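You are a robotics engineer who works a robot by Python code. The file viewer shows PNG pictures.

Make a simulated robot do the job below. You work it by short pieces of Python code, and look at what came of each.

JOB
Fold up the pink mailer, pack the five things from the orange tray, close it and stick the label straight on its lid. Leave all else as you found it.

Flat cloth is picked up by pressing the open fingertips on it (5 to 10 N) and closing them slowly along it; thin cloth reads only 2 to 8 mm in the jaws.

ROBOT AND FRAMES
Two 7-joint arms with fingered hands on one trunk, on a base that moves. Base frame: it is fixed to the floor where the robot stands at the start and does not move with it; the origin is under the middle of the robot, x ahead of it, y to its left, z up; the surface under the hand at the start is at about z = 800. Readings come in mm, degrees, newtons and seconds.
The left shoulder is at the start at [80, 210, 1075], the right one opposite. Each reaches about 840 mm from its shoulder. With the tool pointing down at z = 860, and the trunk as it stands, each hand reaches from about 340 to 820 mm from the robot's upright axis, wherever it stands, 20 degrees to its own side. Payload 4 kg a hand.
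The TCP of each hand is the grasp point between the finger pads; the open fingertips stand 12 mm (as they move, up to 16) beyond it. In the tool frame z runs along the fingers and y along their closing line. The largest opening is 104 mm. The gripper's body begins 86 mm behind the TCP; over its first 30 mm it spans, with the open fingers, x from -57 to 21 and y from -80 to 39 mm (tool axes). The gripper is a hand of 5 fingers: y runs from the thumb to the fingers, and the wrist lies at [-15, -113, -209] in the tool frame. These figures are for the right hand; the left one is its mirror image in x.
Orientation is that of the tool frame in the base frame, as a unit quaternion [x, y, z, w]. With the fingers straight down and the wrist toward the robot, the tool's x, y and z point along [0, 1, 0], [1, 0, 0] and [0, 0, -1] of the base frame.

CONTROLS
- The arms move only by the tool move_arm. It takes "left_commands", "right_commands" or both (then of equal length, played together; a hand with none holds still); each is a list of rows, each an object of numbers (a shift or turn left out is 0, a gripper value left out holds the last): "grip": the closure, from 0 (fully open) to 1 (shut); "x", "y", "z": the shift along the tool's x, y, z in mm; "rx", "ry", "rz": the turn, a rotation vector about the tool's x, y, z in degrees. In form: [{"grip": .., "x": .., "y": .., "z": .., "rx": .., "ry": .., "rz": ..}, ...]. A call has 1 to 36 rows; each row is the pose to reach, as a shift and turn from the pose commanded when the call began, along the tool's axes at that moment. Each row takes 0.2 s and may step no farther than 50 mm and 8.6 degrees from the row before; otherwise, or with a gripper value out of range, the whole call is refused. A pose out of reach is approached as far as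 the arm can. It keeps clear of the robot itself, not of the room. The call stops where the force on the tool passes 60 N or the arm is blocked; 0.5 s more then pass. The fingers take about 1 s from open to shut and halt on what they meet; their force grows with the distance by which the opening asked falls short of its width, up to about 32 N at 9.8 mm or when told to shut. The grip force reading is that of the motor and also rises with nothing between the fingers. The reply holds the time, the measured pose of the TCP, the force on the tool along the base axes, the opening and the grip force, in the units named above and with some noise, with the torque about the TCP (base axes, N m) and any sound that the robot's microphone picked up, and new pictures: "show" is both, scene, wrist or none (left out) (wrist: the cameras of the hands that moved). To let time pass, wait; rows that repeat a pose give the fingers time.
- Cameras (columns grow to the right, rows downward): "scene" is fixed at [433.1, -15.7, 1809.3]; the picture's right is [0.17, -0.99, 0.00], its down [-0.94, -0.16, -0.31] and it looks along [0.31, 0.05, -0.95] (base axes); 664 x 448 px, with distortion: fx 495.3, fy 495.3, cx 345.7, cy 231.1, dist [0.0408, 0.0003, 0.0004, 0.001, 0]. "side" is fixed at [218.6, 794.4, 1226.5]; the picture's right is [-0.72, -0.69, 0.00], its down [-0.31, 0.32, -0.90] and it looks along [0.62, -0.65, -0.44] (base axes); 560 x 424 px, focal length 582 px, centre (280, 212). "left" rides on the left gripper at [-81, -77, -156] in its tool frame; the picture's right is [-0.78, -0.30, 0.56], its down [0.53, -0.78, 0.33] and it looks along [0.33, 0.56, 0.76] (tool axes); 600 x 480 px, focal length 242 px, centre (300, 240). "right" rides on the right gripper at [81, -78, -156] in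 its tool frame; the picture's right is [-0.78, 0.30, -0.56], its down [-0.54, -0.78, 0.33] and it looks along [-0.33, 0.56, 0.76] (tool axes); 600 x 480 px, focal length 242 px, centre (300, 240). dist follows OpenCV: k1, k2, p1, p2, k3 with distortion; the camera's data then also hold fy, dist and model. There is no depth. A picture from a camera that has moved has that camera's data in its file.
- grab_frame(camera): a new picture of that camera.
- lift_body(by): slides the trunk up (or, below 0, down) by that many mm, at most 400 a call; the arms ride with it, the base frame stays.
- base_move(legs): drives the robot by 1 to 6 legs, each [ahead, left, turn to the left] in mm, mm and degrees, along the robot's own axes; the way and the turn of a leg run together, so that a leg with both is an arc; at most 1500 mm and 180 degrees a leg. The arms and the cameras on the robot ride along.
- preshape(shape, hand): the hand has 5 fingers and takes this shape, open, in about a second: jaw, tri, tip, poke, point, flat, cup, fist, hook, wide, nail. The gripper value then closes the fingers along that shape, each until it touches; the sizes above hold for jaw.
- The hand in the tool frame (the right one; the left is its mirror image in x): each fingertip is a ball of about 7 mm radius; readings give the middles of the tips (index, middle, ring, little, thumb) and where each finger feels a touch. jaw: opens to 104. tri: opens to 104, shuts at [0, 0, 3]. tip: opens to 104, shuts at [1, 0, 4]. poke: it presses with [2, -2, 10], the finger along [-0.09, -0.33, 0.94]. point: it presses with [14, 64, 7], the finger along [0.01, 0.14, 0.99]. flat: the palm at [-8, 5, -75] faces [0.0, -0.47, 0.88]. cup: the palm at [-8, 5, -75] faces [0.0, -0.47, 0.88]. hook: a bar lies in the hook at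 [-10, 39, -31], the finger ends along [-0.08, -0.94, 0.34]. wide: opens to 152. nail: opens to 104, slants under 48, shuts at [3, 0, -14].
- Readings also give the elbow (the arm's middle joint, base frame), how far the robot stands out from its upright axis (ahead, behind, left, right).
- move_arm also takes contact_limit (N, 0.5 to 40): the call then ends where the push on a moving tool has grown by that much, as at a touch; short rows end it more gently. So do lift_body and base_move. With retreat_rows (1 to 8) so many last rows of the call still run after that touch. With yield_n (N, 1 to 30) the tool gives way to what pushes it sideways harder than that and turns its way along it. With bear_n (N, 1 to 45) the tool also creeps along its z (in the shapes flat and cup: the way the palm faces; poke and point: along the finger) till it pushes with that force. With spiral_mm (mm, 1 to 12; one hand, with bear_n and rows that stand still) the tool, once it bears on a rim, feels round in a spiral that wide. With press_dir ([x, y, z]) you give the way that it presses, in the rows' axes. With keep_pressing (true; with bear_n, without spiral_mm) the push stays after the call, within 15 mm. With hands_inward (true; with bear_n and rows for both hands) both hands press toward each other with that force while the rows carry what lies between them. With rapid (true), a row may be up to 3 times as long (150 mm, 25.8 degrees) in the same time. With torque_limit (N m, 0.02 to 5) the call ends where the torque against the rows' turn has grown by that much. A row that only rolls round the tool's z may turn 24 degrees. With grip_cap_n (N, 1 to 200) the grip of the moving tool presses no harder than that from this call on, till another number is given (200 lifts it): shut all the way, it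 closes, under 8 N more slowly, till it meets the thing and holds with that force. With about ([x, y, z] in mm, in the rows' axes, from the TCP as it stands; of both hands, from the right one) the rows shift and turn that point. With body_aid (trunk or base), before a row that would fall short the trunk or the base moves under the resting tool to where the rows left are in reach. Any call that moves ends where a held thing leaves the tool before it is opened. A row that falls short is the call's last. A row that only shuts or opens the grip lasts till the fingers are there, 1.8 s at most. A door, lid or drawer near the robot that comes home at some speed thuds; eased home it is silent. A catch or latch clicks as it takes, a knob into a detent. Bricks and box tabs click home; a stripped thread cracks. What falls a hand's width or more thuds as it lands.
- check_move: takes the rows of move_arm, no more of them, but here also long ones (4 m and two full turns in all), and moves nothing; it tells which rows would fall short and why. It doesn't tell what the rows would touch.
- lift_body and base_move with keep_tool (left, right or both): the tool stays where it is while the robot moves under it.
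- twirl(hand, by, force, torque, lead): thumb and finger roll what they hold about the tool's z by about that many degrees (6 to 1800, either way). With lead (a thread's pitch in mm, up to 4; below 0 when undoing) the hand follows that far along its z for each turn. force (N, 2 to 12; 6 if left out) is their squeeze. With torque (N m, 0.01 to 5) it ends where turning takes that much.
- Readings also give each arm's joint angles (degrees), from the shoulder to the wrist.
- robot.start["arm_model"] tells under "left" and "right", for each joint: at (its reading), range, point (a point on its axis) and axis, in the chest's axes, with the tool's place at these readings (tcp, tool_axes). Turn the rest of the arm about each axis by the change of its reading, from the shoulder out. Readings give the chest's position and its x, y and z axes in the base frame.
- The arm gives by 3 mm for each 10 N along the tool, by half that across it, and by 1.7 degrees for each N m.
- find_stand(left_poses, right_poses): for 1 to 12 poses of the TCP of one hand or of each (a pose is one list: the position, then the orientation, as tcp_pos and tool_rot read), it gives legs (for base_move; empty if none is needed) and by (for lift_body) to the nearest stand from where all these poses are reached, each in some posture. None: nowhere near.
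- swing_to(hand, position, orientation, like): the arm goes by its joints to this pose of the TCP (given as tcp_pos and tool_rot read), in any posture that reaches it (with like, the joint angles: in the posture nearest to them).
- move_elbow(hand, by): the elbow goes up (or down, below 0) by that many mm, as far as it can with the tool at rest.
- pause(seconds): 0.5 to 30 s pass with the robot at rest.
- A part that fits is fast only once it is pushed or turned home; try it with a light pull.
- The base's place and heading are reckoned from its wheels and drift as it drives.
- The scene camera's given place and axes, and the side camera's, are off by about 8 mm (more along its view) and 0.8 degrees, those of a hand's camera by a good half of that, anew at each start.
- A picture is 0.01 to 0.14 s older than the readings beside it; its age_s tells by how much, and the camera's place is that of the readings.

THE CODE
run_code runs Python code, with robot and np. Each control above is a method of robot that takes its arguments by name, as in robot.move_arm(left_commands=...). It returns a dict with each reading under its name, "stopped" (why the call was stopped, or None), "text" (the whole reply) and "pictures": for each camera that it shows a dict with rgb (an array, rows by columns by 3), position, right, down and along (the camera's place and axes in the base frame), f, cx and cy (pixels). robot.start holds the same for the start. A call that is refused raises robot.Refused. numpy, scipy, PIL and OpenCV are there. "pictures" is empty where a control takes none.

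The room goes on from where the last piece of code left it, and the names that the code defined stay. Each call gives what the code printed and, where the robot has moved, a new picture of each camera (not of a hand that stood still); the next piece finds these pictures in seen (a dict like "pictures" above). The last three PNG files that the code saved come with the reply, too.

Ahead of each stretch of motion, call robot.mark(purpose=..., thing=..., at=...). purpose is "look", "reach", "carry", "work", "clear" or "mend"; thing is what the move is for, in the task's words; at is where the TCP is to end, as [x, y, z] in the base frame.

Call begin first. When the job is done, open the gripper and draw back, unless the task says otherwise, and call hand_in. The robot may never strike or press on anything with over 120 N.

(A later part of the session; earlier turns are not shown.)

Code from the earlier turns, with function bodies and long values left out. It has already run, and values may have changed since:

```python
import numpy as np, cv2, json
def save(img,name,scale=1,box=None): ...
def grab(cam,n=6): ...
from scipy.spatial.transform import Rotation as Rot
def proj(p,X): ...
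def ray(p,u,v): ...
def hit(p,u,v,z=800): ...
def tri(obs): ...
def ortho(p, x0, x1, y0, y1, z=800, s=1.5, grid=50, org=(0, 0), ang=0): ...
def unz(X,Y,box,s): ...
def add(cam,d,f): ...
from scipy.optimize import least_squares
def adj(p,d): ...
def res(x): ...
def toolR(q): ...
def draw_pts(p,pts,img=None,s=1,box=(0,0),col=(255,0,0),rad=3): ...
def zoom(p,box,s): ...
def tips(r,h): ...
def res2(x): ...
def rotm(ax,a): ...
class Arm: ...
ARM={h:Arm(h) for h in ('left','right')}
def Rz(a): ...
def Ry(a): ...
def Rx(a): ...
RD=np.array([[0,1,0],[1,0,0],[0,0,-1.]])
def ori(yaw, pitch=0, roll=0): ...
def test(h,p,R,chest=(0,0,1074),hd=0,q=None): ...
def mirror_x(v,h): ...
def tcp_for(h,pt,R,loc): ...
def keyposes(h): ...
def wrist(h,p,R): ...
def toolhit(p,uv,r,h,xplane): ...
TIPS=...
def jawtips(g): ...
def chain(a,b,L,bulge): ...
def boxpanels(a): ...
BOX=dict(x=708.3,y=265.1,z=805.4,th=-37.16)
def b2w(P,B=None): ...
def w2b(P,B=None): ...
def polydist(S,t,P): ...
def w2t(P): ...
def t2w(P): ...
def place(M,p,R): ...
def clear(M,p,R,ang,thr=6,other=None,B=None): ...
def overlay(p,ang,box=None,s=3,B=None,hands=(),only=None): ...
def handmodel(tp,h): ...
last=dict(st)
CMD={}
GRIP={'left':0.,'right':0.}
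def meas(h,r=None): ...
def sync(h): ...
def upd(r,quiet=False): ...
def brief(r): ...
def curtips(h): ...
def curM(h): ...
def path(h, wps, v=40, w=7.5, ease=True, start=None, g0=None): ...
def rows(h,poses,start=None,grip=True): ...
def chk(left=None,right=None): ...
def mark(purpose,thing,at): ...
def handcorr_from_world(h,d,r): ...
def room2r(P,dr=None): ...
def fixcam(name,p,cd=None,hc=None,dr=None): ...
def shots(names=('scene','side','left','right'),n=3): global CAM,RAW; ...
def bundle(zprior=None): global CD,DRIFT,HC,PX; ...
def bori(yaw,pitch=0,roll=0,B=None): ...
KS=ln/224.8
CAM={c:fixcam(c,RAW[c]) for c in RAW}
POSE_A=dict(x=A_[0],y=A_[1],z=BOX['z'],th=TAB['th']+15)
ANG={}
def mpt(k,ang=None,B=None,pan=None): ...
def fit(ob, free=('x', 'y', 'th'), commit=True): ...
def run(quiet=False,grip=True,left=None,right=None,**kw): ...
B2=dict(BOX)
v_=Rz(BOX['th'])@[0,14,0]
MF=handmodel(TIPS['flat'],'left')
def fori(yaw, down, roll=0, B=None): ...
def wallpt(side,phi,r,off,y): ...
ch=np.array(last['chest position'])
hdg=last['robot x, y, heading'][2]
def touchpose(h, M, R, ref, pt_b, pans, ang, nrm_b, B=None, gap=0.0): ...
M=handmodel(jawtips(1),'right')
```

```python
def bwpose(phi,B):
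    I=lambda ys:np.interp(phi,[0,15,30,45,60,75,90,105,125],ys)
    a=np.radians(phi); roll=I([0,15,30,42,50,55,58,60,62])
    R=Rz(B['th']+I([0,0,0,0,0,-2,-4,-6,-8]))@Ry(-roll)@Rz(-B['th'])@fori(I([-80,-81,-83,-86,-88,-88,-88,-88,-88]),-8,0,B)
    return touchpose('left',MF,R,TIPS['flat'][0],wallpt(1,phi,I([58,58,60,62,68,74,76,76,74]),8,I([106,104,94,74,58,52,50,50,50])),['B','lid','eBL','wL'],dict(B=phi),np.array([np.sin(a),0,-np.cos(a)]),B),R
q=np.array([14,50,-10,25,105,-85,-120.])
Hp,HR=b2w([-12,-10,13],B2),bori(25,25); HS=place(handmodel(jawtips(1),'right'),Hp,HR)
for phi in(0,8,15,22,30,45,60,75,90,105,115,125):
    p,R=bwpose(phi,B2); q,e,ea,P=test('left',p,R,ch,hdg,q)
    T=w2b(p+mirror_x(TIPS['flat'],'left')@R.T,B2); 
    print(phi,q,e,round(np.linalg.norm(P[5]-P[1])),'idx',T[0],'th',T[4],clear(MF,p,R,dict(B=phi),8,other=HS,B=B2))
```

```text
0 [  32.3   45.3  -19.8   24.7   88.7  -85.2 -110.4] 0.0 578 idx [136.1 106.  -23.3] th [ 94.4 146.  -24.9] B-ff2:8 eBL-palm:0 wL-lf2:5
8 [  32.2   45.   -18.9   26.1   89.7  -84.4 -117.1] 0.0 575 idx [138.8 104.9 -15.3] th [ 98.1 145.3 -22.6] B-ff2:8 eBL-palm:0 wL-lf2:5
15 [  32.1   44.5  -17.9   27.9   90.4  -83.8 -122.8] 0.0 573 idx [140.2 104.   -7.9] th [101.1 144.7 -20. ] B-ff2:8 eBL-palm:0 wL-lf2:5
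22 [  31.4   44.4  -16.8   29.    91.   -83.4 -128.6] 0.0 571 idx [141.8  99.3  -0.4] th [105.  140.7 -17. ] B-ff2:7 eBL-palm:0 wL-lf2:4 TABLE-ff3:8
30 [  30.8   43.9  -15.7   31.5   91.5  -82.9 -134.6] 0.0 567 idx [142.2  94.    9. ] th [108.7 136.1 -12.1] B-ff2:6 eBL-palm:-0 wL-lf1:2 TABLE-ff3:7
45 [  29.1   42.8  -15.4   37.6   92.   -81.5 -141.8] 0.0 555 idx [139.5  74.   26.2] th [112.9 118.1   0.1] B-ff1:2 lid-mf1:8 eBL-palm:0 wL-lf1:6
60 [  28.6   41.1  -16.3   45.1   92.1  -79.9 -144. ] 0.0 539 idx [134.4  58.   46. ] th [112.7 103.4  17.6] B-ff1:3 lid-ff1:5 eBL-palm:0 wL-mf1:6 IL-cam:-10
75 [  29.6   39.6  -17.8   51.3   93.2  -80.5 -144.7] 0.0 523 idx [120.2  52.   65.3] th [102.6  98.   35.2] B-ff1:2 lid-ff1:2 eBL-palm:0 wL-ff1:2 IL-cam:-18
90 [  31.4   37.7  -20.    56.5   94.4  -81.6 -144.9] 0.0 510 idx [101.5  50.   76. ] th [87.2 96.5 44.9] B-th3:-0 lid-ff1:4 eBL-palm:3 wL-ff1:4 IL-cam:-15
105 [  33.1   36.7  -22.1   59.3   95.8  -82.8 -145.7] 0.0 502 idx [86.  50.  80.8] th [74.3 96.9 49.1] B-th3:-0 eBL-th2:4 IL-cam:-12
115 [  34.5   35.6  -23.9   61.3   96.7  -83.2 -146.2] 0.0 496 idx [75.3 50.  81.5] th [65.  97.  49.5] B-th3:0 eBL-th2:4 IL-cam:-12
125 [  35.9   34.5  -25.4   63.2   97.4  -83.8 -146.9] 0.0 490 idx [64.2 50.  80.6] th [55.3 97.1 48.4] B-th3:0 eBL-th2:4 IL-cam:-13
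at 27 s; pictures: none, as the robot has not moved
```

```python
def bwpose(phi,B):
    I=lambda ys:np.interp(phi,[0,12,24,36,50,70,90,105,125],ys)
    a=np.radians(phi); roll=I([0,12,23,28,30,30,32,36,42])
    R=Rz(B['th']+I([0,0,0,0,0,0,-2,-4,-8]))@Ry(-roll)@Rz(-B['th'])@fori(I([-80,-80,-81,-84,-86,-87,-88,-88,-88]),I([-9,-9,-8,-5,0,5,8,10,10]),0,B)
    return touchpose('left',MF,R,TIPS['flat'][4],wallpt(1,phi,I([18,30,46,52,54,54,54,54,54]),8,I([145,143,132,104,96,94,94,94,94])),['B','lid','eBL','wL'],dict(B=phi),np.array([np.sin(a),0,-np.cos(a)]),B),R
q=np.array([14,50,-10,25,105,-85,-120.])
for phi in(0,6,12,18,24,30,36,45,60,75,90,105,115,125):
    p,R=bwpose(phi,B2); q,e,ea,P=test('left',p,R,ch,hdg,q)
    T=w2b(p+mirror_x(TIPS['flat'],'left')@R.T,B2); 
    print(phi,q,e,round(np.linalg.norm(P[5]-P[1])),'idx',T[0],'th',T[4],clear(MF,p,R,dict(B=phi),10,other=HS,B=B2))
```

```text
0 [  31.5   46.   -18.7   22.7   89.1  -85.6 -111.7] 0.0 580 idx [137.7 105.  -21.6] th [ 96.1 145.  -24. ] B-ff2:6 lid-mf3:8 eBL-palm:0 wL-lf2:4
6 [  30.6   47.1  -16.6   21.5   89.2  -84.8 -117.5] 0.0 582 idx [145.7 104.  -14.8] th [104.5 144.  -21.5] B-ff2:6 lid-mf3:8 eBL-palm:0 wL-lf2:3
12 [  29.7   47.9  -14.2   21.    89.   -84.2 -122.9] 0.0 583 idx [152.8 103.   -6.7] th [112.5 143.  -17.7] B-ff2:6 lid-mf2:9 eBL-palm:0 wL-lf2:3
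18 [  28.3   49.   -12.    20.7   88.5  -83.3 -127.3] 0.0 583 idx [160.8  97.2   2.1] th [122.  137.5 -12.2] B-ff2:6 lid-ff2:8 eBL-palm:0 wL-lf1:2
24 [  27.5   49.1  -10.7   23.    88.2  -82.5 -130.2] 0.0 580 idx [166.9  91.3  14.3] th [129.8 132.   -3.1] B-ff2:6 lid-ff2:6 eBL-palm:0 wL-lf1:2 IL-cam:9
30 [  26.3   48.4  -11.6   27.1   87.4  -80.8 -129.1] 0.0 574 idx [168.8  76.2  20.5] th [132.9 118.    3. ] B-ff1:6 lid-ff1:5 eBL-palm:0 wL-ff1:3 IL-cam:-6
36 [  25.6   47.2  -13.6   32.8   87.   -79.  -126.9] 0.0 564 idx [168.2  61.2  29.6] th [133.5 104.   12.2] B-ff1:5 lid-ff1:3 eBL-palm:0 wL-palm:0 IL-cam:-17
45 [  27.5   45.2  -18.2   41.8   85.6  -76.8 -121.1] 0.0 546 idx [164.5  55.3  39.1] th [129.8  98.9  23.6] B-ff1:6 lid-ff1:3 eBL-palm:2 wL-ff1:0 IL-cam:-1
60 [  31.1   43.2  -24.8   52.4   83.2  -74.5 -112.9] 0.0 521 idx [156.7  51.   49.8] th [121.3  95.   37.4] B-th2:7 lid-ff1:8 eBL-th1:3 wL-palm:0
75 [  35.9   41.5  -31.7   62.    81.6  -73.4 -106. ] 0.0 494 idx [140.2  49.7  59. ] th [104.5  94.   48.8] B-th2:1 lid-ff1:9 eBL-th1:0 wL-palm:1
90 [  40.2   40.8  -37.8   68.3   81.6  -72.8 -103.4] 0.0 474 idx [122.9  48.7  63.3] th [88.2 94.  54. ] B-th2:-0 lid-th2:9 eBL-th2:0 wL-palm:6
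105 [  44.6   38.9  -42.8   74.5   81.4  -71.1 -104.1] 0.0 453 idx [106.2  48.   65. ] th [72.9 94.  54.5] B-th3:-0 lid-th2:9 eBL-th2:0 wL-th2:9
115 [  47.1   38.1  -45.6   76.4   83.5  -70.4 -107.5] 0.0 447 idx [94.6 46.9 65.2] th [63.5 94.  52.8] B-th3:-0 lid-th2:10 eBL-th2:2
125 [  49.    37.   -47.5   77.8   85.1  -70.1 -111.5] 0.0 442 idx [83.3 45.9 63.7] th [54.5 94.  49.5] B-th3:-0 eBL-th2:3
at 27 s; pictures: none, as the robot has not moved
```

```python
def tabdist(S):
    Q=w2t(S[:,:3]); V=np.c_[-Q[:,0],-Q[:,1],Q[:,2]]
    return np.linalg.norm(np.maximum(0,V),axis=1)+np.minimum(0,V.max(1))-S[:,3]
def refine(h,M,p,R,ang,touch,margin,B=None,other=None,ref=(0,0,0),wp=0.08,wr=0.12,reach=585,tab=6,parts=None,dflt=10):
    pan=boxpanels(ang); ref=mirror_x(ref,h); c=p+R@ref
    sh=np.array(last['chest position'])+Rz(last['robot x, y, heading'][2])@ARM[h].pt[1]
    sel=np.ones(len(M[1]),bool) if parts is None else np.isin(M[1],parts)
    def pose(x): R2=Rot.from_rotvec(np.radians(x[3:])).as_matrix()@R; return c+x[:3]-R2@ref,R2
    def f(x):
        p2,R2=pose(x); S=place(M,p2,R2); Sb=S.copy(); Sb[:,:3]=w2b(S[:,:3],B); r=[x[:3]*wp,x[3:]*wr]
        ds={n:polydist(Sb,*pan[n]) for n in pan}
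        if touch:
            r.append([min(ds[n][sel].min() for n in touch)*2])
        for n in pan:
            m=margin.get(n,dflt) if n not in touch else np.where(sel,0,margin.get(n,3))
            r.append([np.linalg.norm(np.minimum(0,ds[n]-m)[::1])*0.5])
        r.append([np.linalg.norm(np.minimum(0,tabdist(S)-tab))]); r.append([max(0,np.linalg.norm(wrist(h,p2,R2)-sh)-reach)*0.5])
        if other is not None: r.append([np.linalg.norm(np.minimum(0,(np.linalg.norm(S[::2,None,:3]-other[None,::2,:3],axis=-1)-S[::2,3,None]-other[None,::2,3]).min(1)-15))*0.5])
        return np.concatenate(r)
    s=least_squares(f,np.zeros(6),diff_step=None,max_nfev=60,x_scale=3.0)
    return (*pose(s.x),s.x)
def bwpose(phi,B):
    I=lambda ys:np.interp(phi,[0,12,24,36,50,70,90,105,125],ys)
    a=np.radians(phi); roll=I([0,10,17,19,20,24,28,33,40])
    R=Rz(B['th']+I([0,0,0,0,0,0,-3,-5,-8]))@Ry(-roll)@Rz(-B['th'])@fori(I([-81,-82,-86,-90,-92,-92,-90,-90,-90]),I([-10,-10,-8,-3,3,7,8,10,10]),0,B)
    p=touchpose('left',MF,R,TIPS['flat'][4],wallpt(1,phi,I([18,30,46,52,54,54,54,54,54]),8,I([145,143,134,110,97,94,94,94,94])),['B','lid','eBL','wL'],dict(B=phi),np.array([np.sin(a),0,-np.cos(a)]),B)
    return refine('left',MF,p,R,dict(B=phi),['B','lid'],dict(eBL=1.5,wL=2),B=B,ref=TIPS['flat'][4],reach=590)
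import time; t0=time.time()
q=np.array([14,50,-10,25,105,-85,-120.]); BW={}
for phi in(0,8,16,24,32,40,50,62,75,90,105,115,125):
    p,R,x=bwpose(phi,B2); q,e,ea,P=test('left',p,R,ch,hdg,q); BW[phi]=(w2b(p,B2),Rz(-B2['th'])@R)
    T=w2b(p+mirror_x(TIPS['flat'],'left')@R.T,B2); 
    print(phi,x,e,round(np.linalg.norm(P[5]-P[1])),q[6].round(),'idx',T[0],'th',T[4],clear(MF,p,R,dict(B=phi),10,other=HS,B=B2))
print(time.time()-t0)
```

```text
0 [-5.6 -4.4 -3.7 -6.9 -6.2  2.8] 0.0 590 -124.0 idx [132.1 103.7 -15.3] th [ 90.  141.3 -27.7] B-mf2:1 lid-mf3:0 eBL-ff1:1 wL-mf3:1 TABLE-ff3:10
8 [-3.3 -6.  -4.7 -7.9 -7.1  5.3] 0.0 590 -130.0 idx [145.  102.8  -5.9] th [103.1 138.1 -24. ] B-ff2:3 lid-mf3:0 eBL-ff1:1 wL-mf3:1
16 [-4.  -4.5 -5.6 -9.4 -9.9  7.3] 0.0 590 -137.0 idx [154.  101.9   6. ] th [113.9 136.  -18. ] B-ff2:3 lid-mf3:0 eBL-ff1:1 wL-mf2:1
24 [  0.3 -12.3  -4.7 -12.6  -9.2   8.7] 0.0 591 -140.0 idx [165.2  87.9  23.2] th [126.7 121.7  -3.5] B-ff2:1 lid-ff2:1 eBL-ff1:0 wL-ff2:-0
32 [-2.6 -0.8 -2.1  0.7 -1.9 -3.3] 0.0 591 -129.0 idx [157.7  69.7  20.5] th [127.  117.5   9.8] B-ff1:2 lid-ff1:1 eBL-palm:0 wL-ff1:-0 IL-cam:10
40 [-8.1  3.8 -2.9 -3.9 -2.3 -5.2] 0.0 590 -130.0 idx [149.7  62.1  30.2] th [121.3 111.   18.3] B-ff1:1 lid-ff1:0 eBL-palm:1 wL-ff1:0 IL-cam:10
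50 [-9.8  2.3  1.8 -6.2  3.6 -3. ] 0.0 574 -116.0 idx [147.7  52.1  38.5] th [116.7 100.4  31.8] B-th3:0 lid-ff1:4 eBL-th2:1 wL-palm:2
62 [-3.5 -0.4  1.9 -2.9  2.2 -4.9] 0.0 553 -111.0 idx [141.1  45.8  48. ] th [111.5  95.2  43.4] B-th3:0 lid-ff1:7 eBL-th2:1 wL-palm:2
75 [-0.3 -4.6  0.2 -0.4  0.7 -2. ] 0.0 515 -104.0 idx [133.1  41.6  53.8] th [101.   89.5  49.8] B-th2:0 lid-th2:7 eBL-th2:1 wL-palm:4
90 [ 0.2 -1.6 -0.   0.   0.3 -1.6] 0.0 494 -103.0 idx [118.9  44.4  59.8] th [87.2 92.4 54. ] B-th3:0 lid-th2:8 eBL-th2:1 wL-th2:9
105 [0. 0. 0. 0. 0. 0.] 0.0 466 -103.0 idx [104.5  46.2  62.3] th [72.9 94.  54.5] B-th3:-0 lid-th2:9 eBL-th2:2 wL-th2:10
115 [0. 0. 0. 0. 0. 0.] 0.0 456 -106.0 idx [93.3 45.5 62.7] th [63.5 94.  52.8] B-th3:-0 eBL-th2:3
125 [0. 0. 0. 0. 0. 0.] 0.0 448 -110.0 idx [82.4 44.8 61.5] th [54.5 94.  49.5] B-th3:-0 eBL-th2:4
11.184735774993896
at 27 s; pictures: none, as the robot has not moved
```

```python
sync('left'); sync('right'); GRIP['left']=1.0
Hp,HR=b2w([-12,0,13.5],B2),bori(25,22)
pl=path('left',[(CMD['left'][0]+v_,CMD['left'][1])],v=5)
pr=path('right',[(Hp+[0,0,8],HR,0.95)],v=30)
chk(left=pl,right=pr)
mark('reach','pink mailer',Hp)
r=run(left=pl,right=pr)
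def hold(h,n=10,rows_n=4,keep=True):
    p,R=CMD[h]; d=R.T@np.array([0,0,-1.])
    return run(**{h:[(p,R,None)]*rows_n},bear_n=n,press_dir=[round(float(x),4) for x in d],keep_pressing=keep)
if not r['bad']:
    mark('work','pink mailer',Hp)
    r=hold('right',10,5)
shots(); save(overlay(CAM['scene'],{},(0,90,420,448),3,B=B2),'a.png'); save(overlay(CAM['side'],{},None,2,B=B2),'b.png')
```

```text
check: every row is in reach
left fingertips at the last pose, as now bent (base frame): [[497.0, 625.0, 806.0], [496.0, 642.0, 808.0], [427.0, 656.0, 821.0], [422.0, 668.0, 821.0], [492.0, 634.0, 795.0]]
right fingertips at the last pose, as now bent (base frame): [[606.0, 421.0, 843.0], [616.0, 407.0, 842.0], [624.0, 392.0, 846.0], [624.0, 375.0, 863.0], [516.0, 359.0, 801.0]]
t 29.9 stopped: None
  left box [-53.5 268.5   0.3] w [491.8, 633.8, 802.8] F [0.9, -0.8, -0.6] gap 1.2 gf 13.8 elb [-0.6, 554.5, 900.3]
  right box [-12.9  14.7  21.6] w [561.5, 386.4, 824.1] F [-0.2, 0.5, -0.1] gap 5.9 gf 0.1 elb [177.6, 175.2, 825.7]
  > left_touch: [[-7.5, 2.0, 5.5], [7.4, 1.7, 5.4], -, -, [0.5, -3.1, -0.5]]
  > left joints allow a turn about the tool's z of: [270.0, 0.0]
  > right joints allow a turn about the tool's z of: [220.0, -210.0]
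t 31.4 stopped: None
  left box [-54.6 268.9   0.9] w [490.7, 634.0, 803.4] F [0.8, -0.4, 0.6] gap 1.5 gf 14.1 elb [-0.6, 554.5, 900.3]
  right box [-12.   15.5  15.6] w [562.3, 387.3, 818.1] F [-2.4, -2.5, 9.1] gap 4.5 gf 0.1 elb [170.3, 175.5, 823.2]
  > left_mean force: [0.86, 0.24, 0.32]
  > left_touch: [[-8.5, 2.6, 4.7], [8.3, 3.5, 6.3], -, -, [1.1, -3.0, -0.3]]
  > right_mean force: [-1.39, -1.48, 6.2]
  > right_still pressing with: 10
  > right_touch: [-, -, -, -, [2.9, -11.0, 12.4]]
  > right joints allow a turn about the tool's z of: [220.0, -220.0]
at 31 s; pictures: scene, right, left, side, a.png, b.png
```

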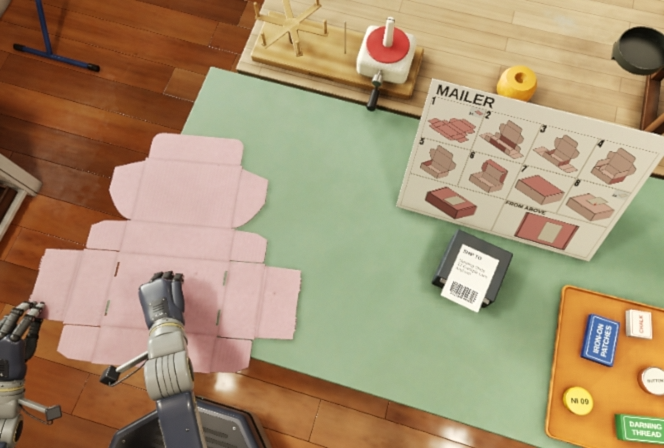

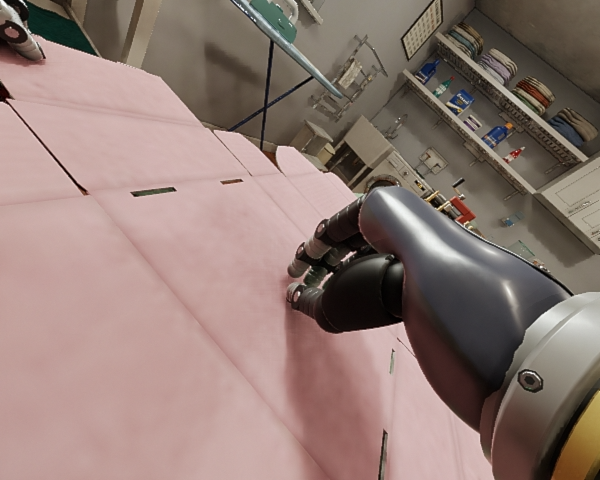

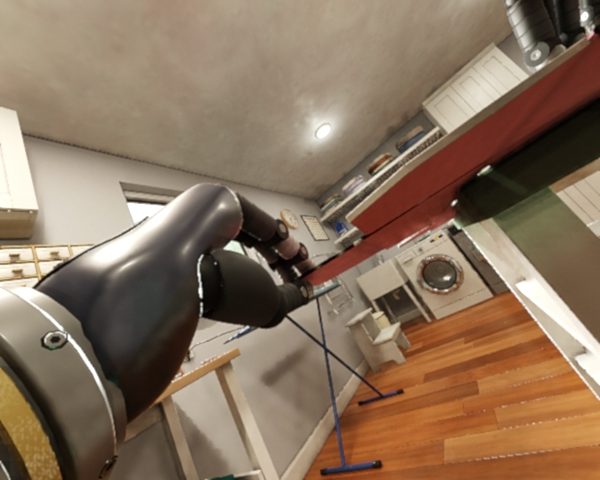

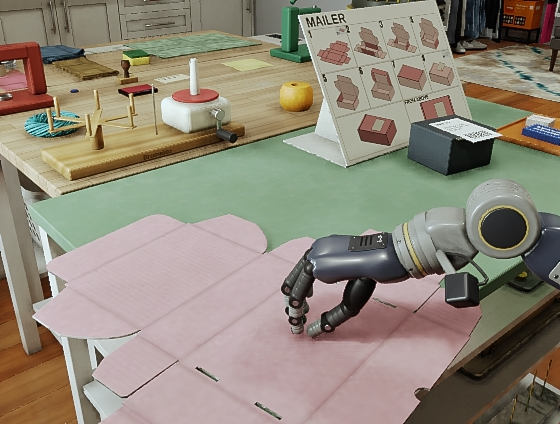

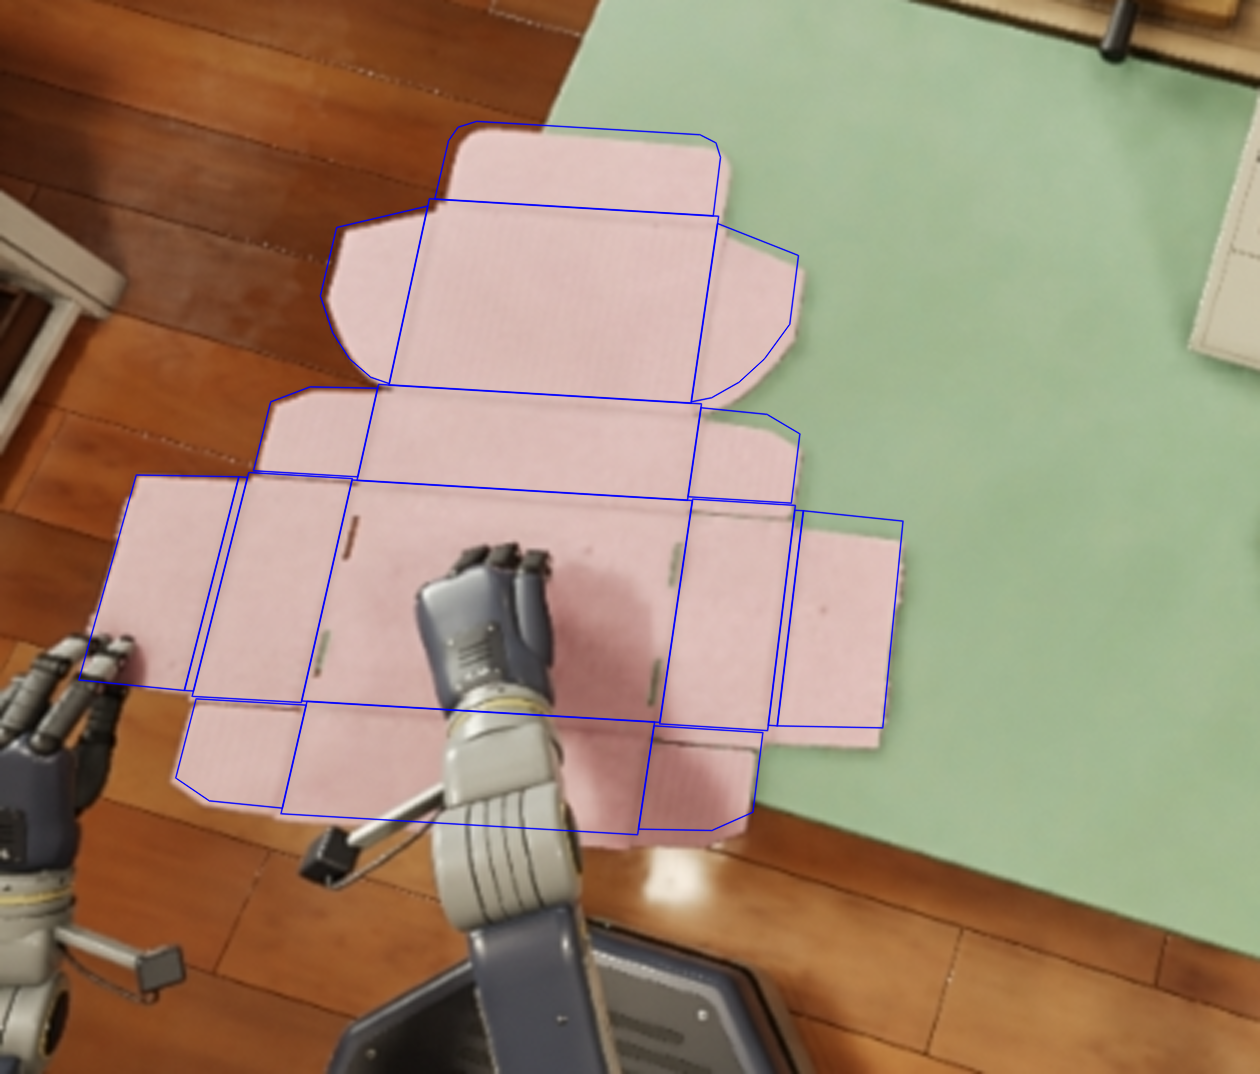

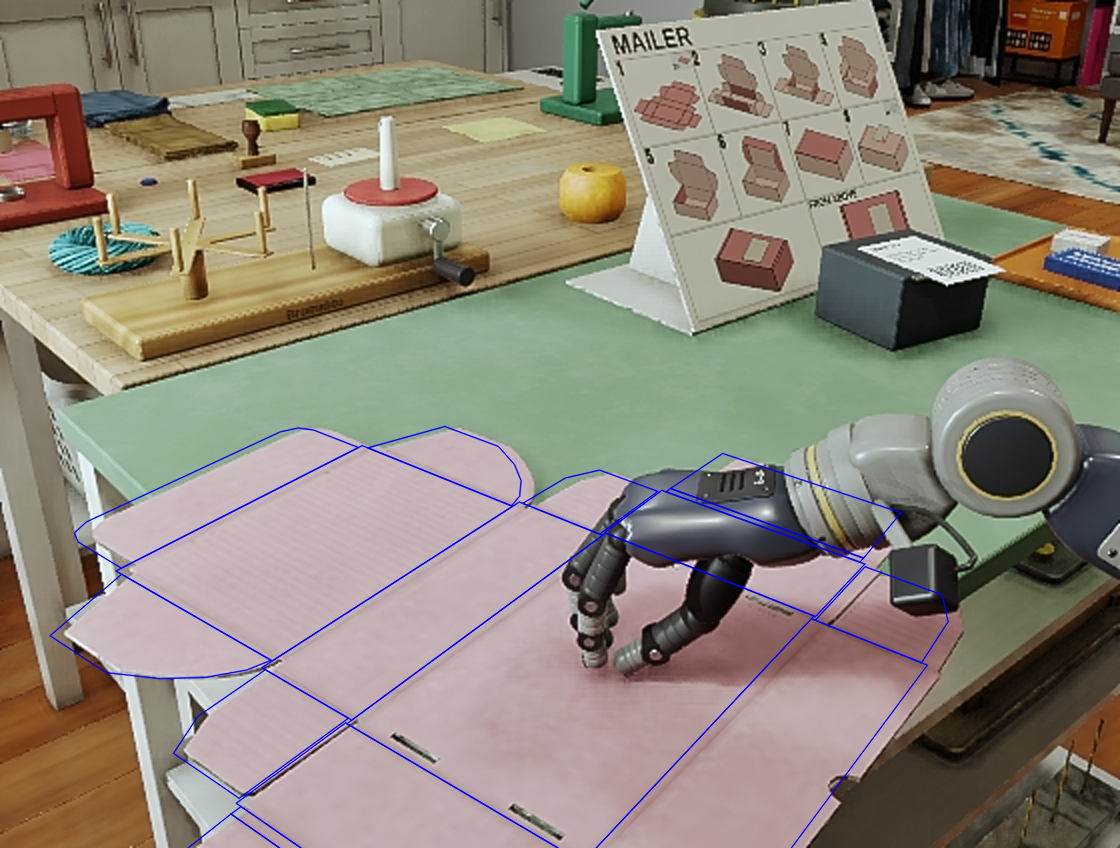

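```python
S3=dict(RAW); C3=dict(CAM)
fit([('scene',(0,90),3,dict(sLF=(322,654),sLB=(351,538),sRB=(676,564),sRF=(655,682),iLB=(135,476),iRF=(878,747),iRB=(900,541),wR=(805,270),wL=(344,232),eLF=(172,781),eLB=(274,403),eRB=(803,449),spot=(588,550))),('side',(0,0),2,dict(sLF=(535,821),sLB=(414,747),sRF=(769,605),wL=(66,634)))])
print(w2t([BOX['x'],BOX['y'],800]))
for pt in [(135,100),(135,105),(76,119),(-76,119),(-76,-119),(-135,40),(160,100)]: print(pt,w2t(b2w([*pt,0])))
sync('right'); HS=place(curM('right'),*meas('right'))
q=np.array([14,50,-10,25,105,-85,-120.]); BW={}
for phi in(0,16,32,50,62,75,90,105,115,125):
    p,R,x=bwpose(phi,BOX); q,e,ea,P=test('left',p,R,ch,hdg,q); BW[phi]=(p,R)
    T=w2b(p+mirror_x(TIPS['flat'],'left')@R.T); 
    print(phi,e,round(np.linalg.norm(P[5]-P[1])),q[6].round(),'idx',T[0],'th',T[4],clear(MF,p,R,dict(B=phi),10,other=HS))
bx=lambda x,y,z:Rz(BOX['th'])@np.array([x,y,z],float)
p0,R0=CMD['left']; print(w2b(p0))
mid=(b2w([-5,345,55]),bori(-42,50))
pl=path('left',[(p0,R0,0.78),(p0+bx(0,40,0),R0,0.7),(mid[0],mid[1],0.3)],v=36)
chk(left=pl)
e0=(BW[0][0]+bx(6,112,-4),BW[0][1]); e1=(e0[0]+bx(-12,10,45),e0[1])
for p,R,g in path('left',[e1,e0,(BW[0][0]+bx(0,0,-3),BW[0][1])],start=mid,g0=0): print(w2b(p),clear(MF,p,R,{},12))
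```

```text
{'x': 567.1, 'y': 385.7, 'th': 5.3} res {}
[ 72.4 115.2  -0.8]
(135, 100) [185.4  -9.2   1.7]
(135, 105) [184.5 -14.1   1.7]
(76, 119) [123.9 -16.3   1.7]
(-76, 119) [-25.2  13.2   1.7]
(-76, -119) [ 21.  246.7   1.7]
(-135, 40) [-67.8 102.1   1.7]
(160, 100) [210.  -14.    1.7]
0 0.0 587 -123.0 idx [132.6 104.4 -15.4] th [ 89.9 141.3 -27.7] B-mf2:1 lid-mf3:0 eBL-ff1:1 wL-mf3:1 TABLE-ff3:6
16 0.0 588 -136.0 idx [153.8 101.7   5.9] th [113.3 135.1 -18.2] B-ff2:3 lid-mf3:0 eBL-ff1:1 wL-mf2:1 TABLE-ff3:9
32 0.0 588 -127.0 idx [159.1  70.   20.7] th [127.4 117.3  10.5] B-ff1:2 lid-ff1:1 eBL-palm:-0 wL-ff1:-0 IL-cam:9
50 0.0 574 -116.0 idx [147.7  52.1  38.5] th [116.7 100.4  31.8] B-th3:0 lid-ff1:4 eBL-th2:1 wL-palm:2
62 0.0 552 -112.0 idx [141.1  45.8  48. ] th [111.5  95.2  43.4] B-th3:0 lid-ff1:7 eBL-th2:1 wL-palm:2
75 0.0 514 -104.0 idx [133.1  41.6  53.8] th [101.   89.5  49.8] B-th2:0 lid-th2:7 eBL-th2:1 wL-palm:4
90 0.0 494 -104.0 idx [118.9  44.4  59.8] th [87.2 92.4 54. ] B-th3:0 lid-th2:8 eBL-th2:1 wL-th2:9
105 0.0 466 -104.0 idx [104.5  46.2  62.3] th [72.9 94.  54.5] B-th3:-0 lid-th2:9 eBL-th2:2 wL-th2:10
115 0.0 456 -107.0 idx [93.3 45.5 62.7] th [63.5 94.  52.8] B-th3:0 eBL-th2:3
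125 0.0 447 -111.0 idx [82.4 44.8 61.5] th [54.5 94.  49.5] B-th3:0 eBL-th2:4
[-52.1 254.4  -0.4]
check: every row is in reach
left fingertips at the last pose, as now bent (base frame): [[530.0, 718.0, 859.0], [540.0, 732.0, 860.0], [502.0, 781.0, 896.0], [506.0, 793.0, 898.0], [528.0, 731.0, 850.0]]
[  9.1 338.1  44. ] 
[ 37.3 324.3  21.9] 
[ 65.5 310.5  -0.2] 
[ 93.6 296.7 -22.3] 
[121.8 282.9 -44.3] IL-th3:11
[138.3 272.7 -75.6] IL-th3:11
[143.3 252.4 -97.3] 
[141.2 213.8 -96.9] eBL-ff2:5
[139.2 175.2 -96.6] B-mf3:5 lid-mf3:7 eBL-ff1:4 wL-mf3:3
[138.1 155.9 -96.4] B-mf2:4 lid-mf3:3 eBL-ff1:4 wL-mf3:4 TABLE-ff3:6
at 31 s; pictures: scene, side
```

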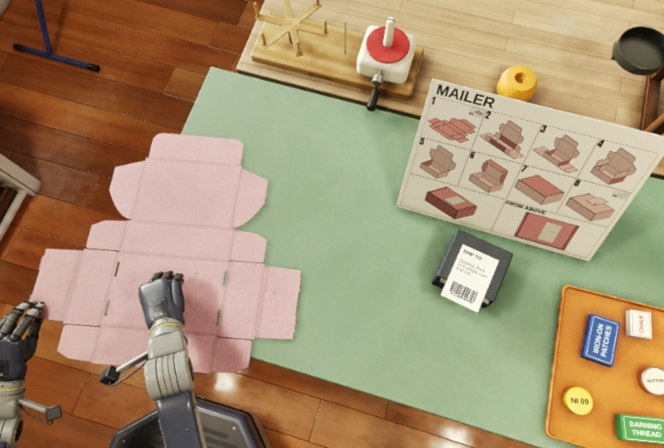

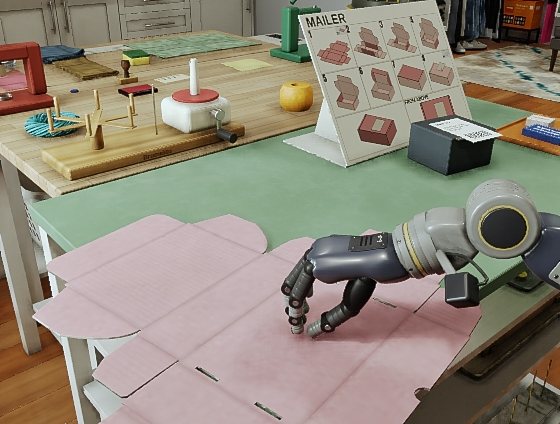

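```python
mid=(b2w([-10,345,-75]),bori(-35,52))
pl=path('left',[(p0,R0,0.78),(p0+bx(0,42,0),R0,0.7),(mid[0],mid[1],0.3)],v=36)
e1=(b2w([45,285,-112]),fori(-55,-16)); e0=(BW[0][0]+bx(-8,35,-10),BW[0][1])
pl2=path('left',[e1,e0,(BW[0][0]+bx(0,2,-3),BW[0][1])],start=mid,g0=0,v=36)
print(clear(MF,*mid,{},40))
q=np.array(last['left_joint angles'])
for p,R,g in pl+pl2:
    q,e,ea,P=test('left',p,R,ch,hdg,q); print(w2b(p),q,e,round(np.linalg.norm(P[5]-P[1])),clear(MF,p,R,{},12))
chk(left=pl+pl2+[(*BW[k],0) for k in BW])
```

```text
IL-th3:29
[-52.1 254.4  -0.4] [  69.9  -38.4   -8.3   96.9  120.1  -69.9 -133.8] 0.0 368 
[-52.1 265.9  -0.4] [  72.1  -37.    -7.7   96.6  118.4  -71.5 -131.3] 0.0 369 
[-51.7 296.7  -1. ] [  70.4  -32.2   -3.9   95.3  118.5  -71.9 -127. ] 0.0 374 
[-44.2 305.5 -14.4] [  64.3  -26.3    0.6   93.   114.6  -72.3 -121.4] 0.0 384 
[-36.6 314.3 -27.9] [  57.6  -20.3    6.3   89.9  110.3  -74.1 -116.2] 0.0 396 
[-29.  323.1 -41.3] [  50.5  -14.3   13.2   85.9  105.3  -77.5 -111.5] 0.0 412 
[-21.4 331.8 -54.8] [  44.3   -7.8   20.7   81.1   99.   -82.6 -107.8] 0.0 430 
[-13.8 340.6 -68.3] [  42.1   -0.7   25.8   75.4   91.   -89.3 -105.5] 0.0 450 
[-10. 345. -75.] [  43.6    3.    25.7   72.2   86.8  -92.6 -105. ] 0.0 461 
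[ -1.2 335.4 -80.9] [  44.9    5.    22.2   70.1   84.8  -93.1 -105.4] 0.0 468 
[ 16.5 316.1 -92.8] [  47.5    9.2   14.3   65.3   81.7  -93.2 -106.3] 0.0 484 IL-ff3:4
[  34.2  296.8 -104.7] [  50.5   13.9    4.4   59.4   80.5  -92.1 -107.3] 0.0 501 
[  53.6  275.5 -111.1] [  51.8   19.2   -5.8   52.6   82.8  -90.4 -108.8] 0.0 520 
[  75.7  251.  -108.9] [  50.    25.2  -13.7   44.9   88.2  -88.8 -111.6] 0.0 539 
[  97.9  226.5 -106.7] [  44.9   32.5  -17.6   34.7   92.9  -88.5 -115.9] 0.0 561 
[ 120.1  202.  -104.4] [  36.9   41.9  -15.4   19.4   93.8  -90.3 -122.8] 0.0 585 eBL-mf3:11
[134.3 173.6 -99.8] [  30.9   46.5  -10.6   12.    91.4  -89.9 -125.8] 0.0 593 B-mf3:7 lid-mf3:8 eBL-mf3:7 wL-mf3:7
[138.1 157.9 -96.4] [  28.8   45.2   -7.8   15.    89.7  -88.6 -123.8] 0.0 590 B-mf3:4 lid-mf3:3 eBL-ff1:4 wL-mf3:4 TABLE-ff3:8
check: left hand would fall short: row 15, 16, 17, 18, 19, 20, 21, 22, 23, 24, 25, 26, 27, 28 (row 15: joint 1 at its end (1 is at the shoulder); short by 29.0 mm and 5.0 degrees; another posture of the arm reaches the last pose; with body_aid the robot looks for a place from which the rows are in reach)
left fingertips at the last pose, as now bent (base frame): [[682.0, 511.0, 828.0], [694.0, 509.0, 840.0], [668.0, 543.0, 898.0], [675.0, 545.0, 909.0], [691.0, 523.0, 832.0]]
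at 31 s; pictures: scene, side
```

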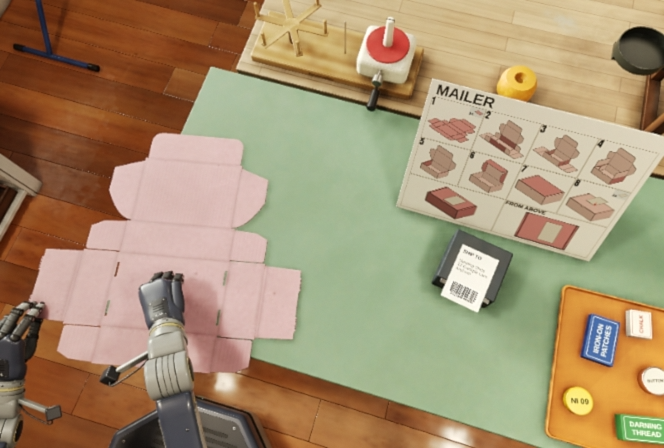

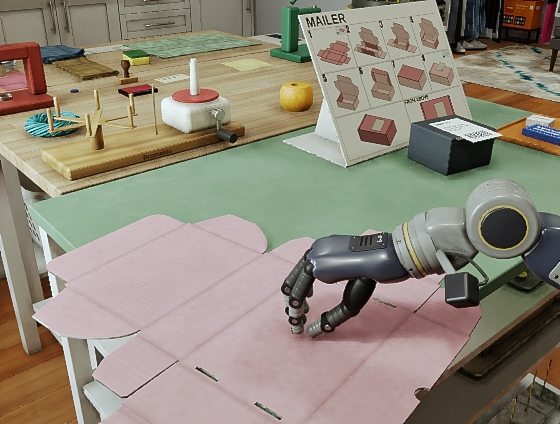

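```python
mid=(b2w([-25,350,-45]),bori(-25,55))
pl=path('left',[(p0,R0,0.78),(p0+bx(0,42,0),R0,0.7),(mid[0],mid[1],0.4)],v=36)
mark('clear','pink mailer',mid[0])
r=run(left=pl); print(r['left_joint angles'])
print(clear(MF,*meas('left'),{},60))
e1=(b2w([50,282,-116]),fori(-56,-17))
pl2=path('left',[(b2w([0,335,-100]),fori(-38,-18)),e1,e0,(BW[0][0]+bx(0,2,-3),BW[0][1])],g0=0,v=36)
chk(left=pl2+[(*BW[k],0) for k in BW])
```

```text
t 34.1 stopped: None
  left box [-25.5 349.3 -46.1] w [509.5, 731.2, 756.4] F [-0.1, -0.5, -0.3] gap 62.1 gf 0.1 elb [62.4, 643.8, 855.6]
  right box [-3.6  1.6 15.5] w [563.4, 387.0, 818.0] F [2.9, 1.3, 8.0] gap 7.9 gf 0.1 elb [168.6, 175.4, 822.5]
  > right_still pressing with: 10
  > right_touch: [-, -, -, -, [3.6, -12.7, 11.5]]
  > left joints allow a turn about the tool's z of: [120.0, -100.0]
[-18.7, -25.4, 59.5, 84.8, 124.7, -61.5, -110.9]
IL-th3:37
check: every row is in reach
left fingertips at the last pose, as now bent (base frame): [[674.0, 480.0, 836.0], [687.0, 480.0, 847.0], [676.0, 542.0, 890.0], [680.0, 545.0, 901.0], [698.0, 553.0, 823.0]]
at 34 s; pictures: scene, right, left, side
```

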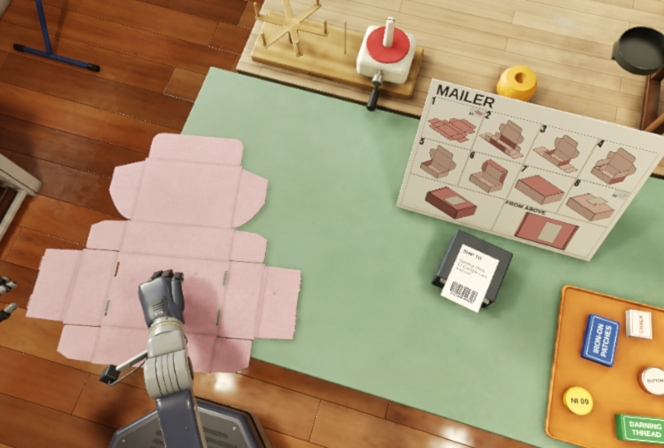

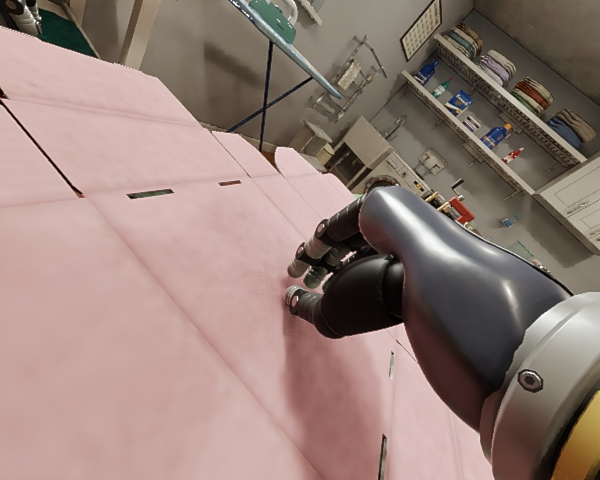

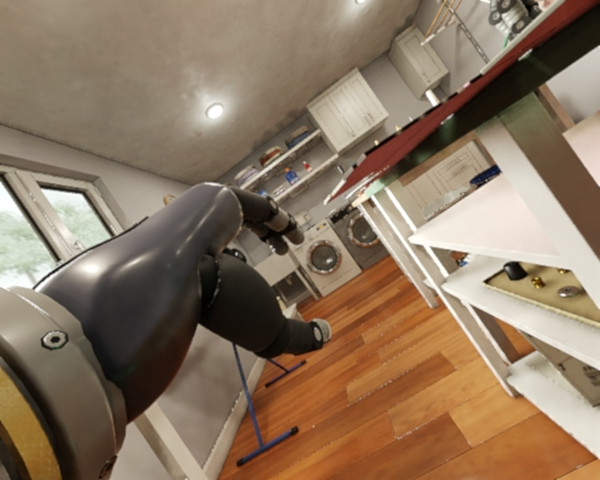

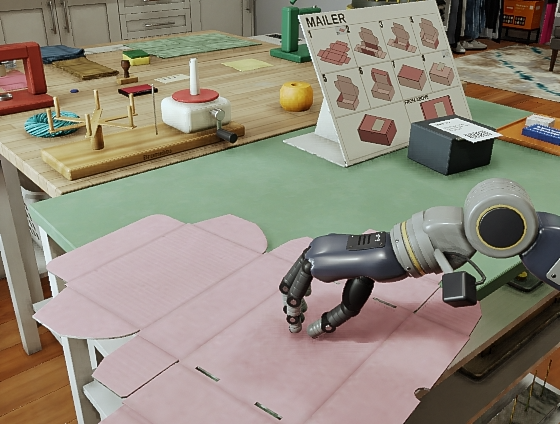

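```python
mark('reach','pink mailer',BW[0][0])
upd(robot.preshape(shape='flat',hand='left'),True); GRIP['left']=0
pl2=path('left',[(b2w([0,335,-100]),fori(-38,-18)),e1,e0,(BW[0][0]+bx(0,3,-3),BW[0][1])],v=36)
r=run(left=pl2,grip=False)
if not r['bad']:
    mark('work','pink mailer',BW[105][0])
    r=run(left=path('left',[BW[16],BW[32],BW[50]],v=12,w=4),grip=False); print(r['left_fingertips'])
shots(); save(overlay(CAM['side'],dict(B=50),None,2),'b.png')
```

```text
t 39.7 stopped: None
  left box [137.1 159.2 -97.5] w [688.9, 556.9, 705.0] F [-0.9, -0.5, -2.5] gap 95.9 gf 0.1 elb [377.3, 663.2, 893.5]
  right box [-2.   3.4 17.1] w [564.8, 388.9, 819.6] F [0.5, -1.5, 11.8] gap 3.8 gf 0.1 elb [169.5, 176.5, 825.9]
  > left_touch: [-, [10.3, 100.0, -36.0], -, -, -]
  > right_still pressing with: 10
  > right_touch: [-, -, -, -, [3.5, -13.1, 13.3]]
  > left joints allow a turn about the tool's z of: [10.0, -250.0]
t 42.8 stopped: None
  left box [180.  119.5 -19.8] w [735.3, 521.4, 782.7] F [1.9, 2.6, -3.4] gap 0.0 gf 0.2 elb [414.7, 647.7, 929.3]
  right box [-3.5  0.5 23.1] w [563.6, 385.9, 825.6] F [-0.6, -2.1, 11.0] gap 4.5 gf 0.0 elb [174.0, 175.2, 826.7]
  > left_touch: [[-13.9, 40.9, -78.8], -, -, -, [-43.7, 61.1, -51.7]]
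  > right_still pressing with: 10
  > right_touch: [-, -, -, -, [5.5, -14.3, 13.7]]
  > left joints allow a turn about the tool's z of: [20.0, -260.0]
[[-12.3, 97.5, -25.4], [10.2, 106.0, -20.3], [33.1, 97.5, -23.6], [54.5, 75.9, -36.8], [-40.6, 56.3, -46.6]]
at 43 s; pictures: scene, right, left, side, b.png
```

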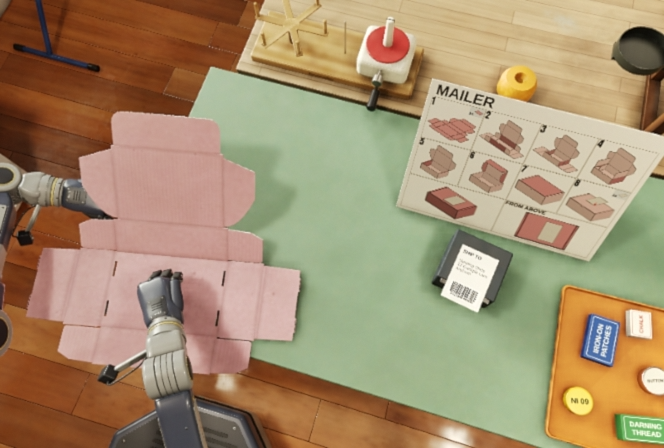

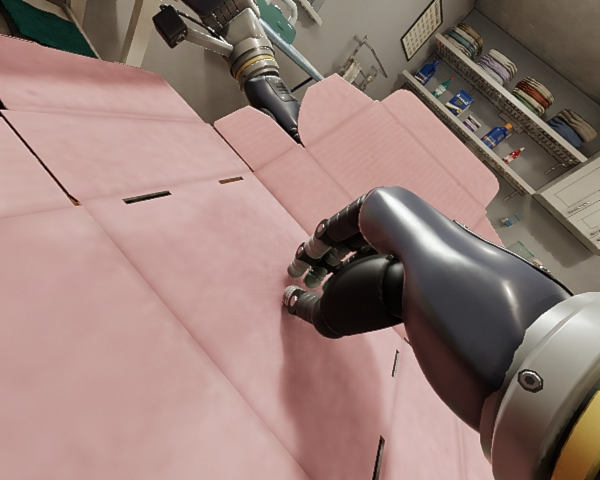

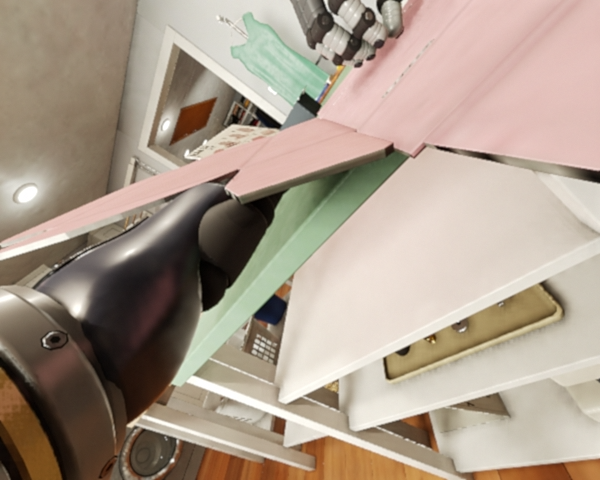

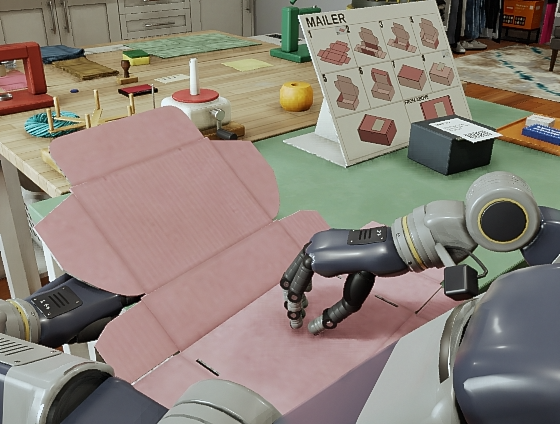

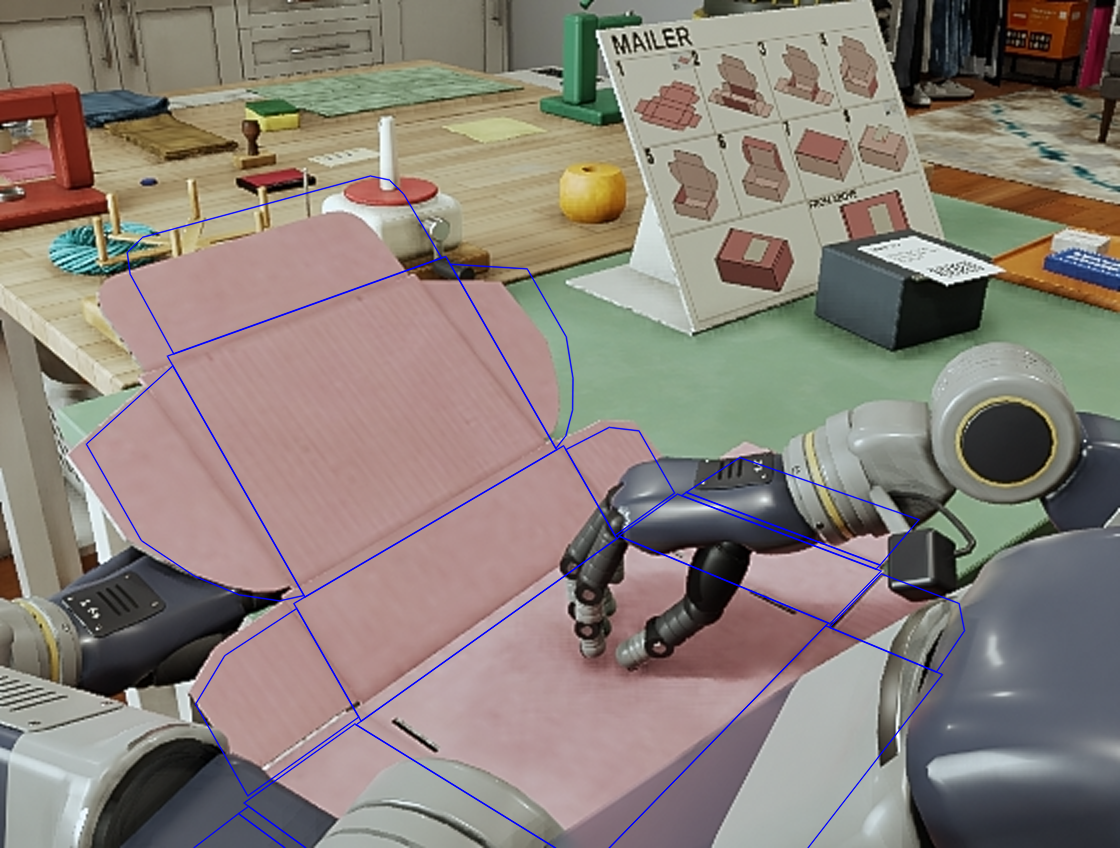

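```python
sync('right'); r=hold('right',20,4)
r=run(left=path('left',[BW[62],BW[75],BW[90],BW[105],BW[115]],v=11,w=4)+[(*BW[115],None)]*2,grip=False); print(r['left_fingertips'])
shots(); save(overlay(CAM['side'],dict(B=115),None,2),'b.png'); save(overlay(CAM['scene'],dict(B=115),(0,90,420,448),3),'a.png')
```

```text
t 44.3 stopped: None
  left box [179.6 119.1 -21.5] w [734.9, 520.9, 781.0] F [0.8, 0.6, -5.6] gap 0.0 gf 0.1 elb [415.8, 648.1, 926.7]
  right box [-4.1  1.6 18.4] w [562.9, 387.0, 820.9] F [-4.5, -1.2, 14.2] gap 6.4 gf 0.1 elb [170.2, 173.0, 823.1]
  > left_mean force: [1.79, 0.8, -5.05]
  > left_touch: [-, -, -, -, [-48.1, 60.2, -48.2]]
  > right_mean force: [-3.18, -2.03, 14.24]
  > right_still pressing with: 20
  > right_touch: [-, -, -, -, [3.5, -12.9, 12.2]]
  > right joints allow a turn about the tool's z of: [220.0, -220.0]
t 47.1 stopped: None
  left box [138.7 121.3  34.4] w [694.0, 519.3, 836.9] F [2.7, 0.2, 1.7] gap 0.0 gf 0.0 elb [342.2, 629.2, 864.9]
  right box [-5.7  2.5 14.8] w [561.2, 387.7, 817.3] F [-4.8, -2.1, 20.4] gap 5.9 gf 0.1 elb [167.4, 175.4, 827.3]
  > left_mean force: [3.19, -0.72, 1.47]
  > left_touch: [-, -, -, -, [-47.8, 63.9, -48.1]]
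  > right_mean force: [-4.88, -1.31, 19.68]
  > right_still pressing with: 20
  > right_touch: [-, -, -, -, [3.2, -11.8, 12.8]]
  > left joints allow a turn about the tool's z of: [220.0, -90.0]
[[-11.9, 97.0, -24.9], [10.2, 106.0, -20.3], [33.1, 97.5, -23.6], [54.5, 75.9, -36.8], [-39.1, 57.0, -47.5]]
at 47 s; pictures: scene, right, left, side, b.png, a.png
```

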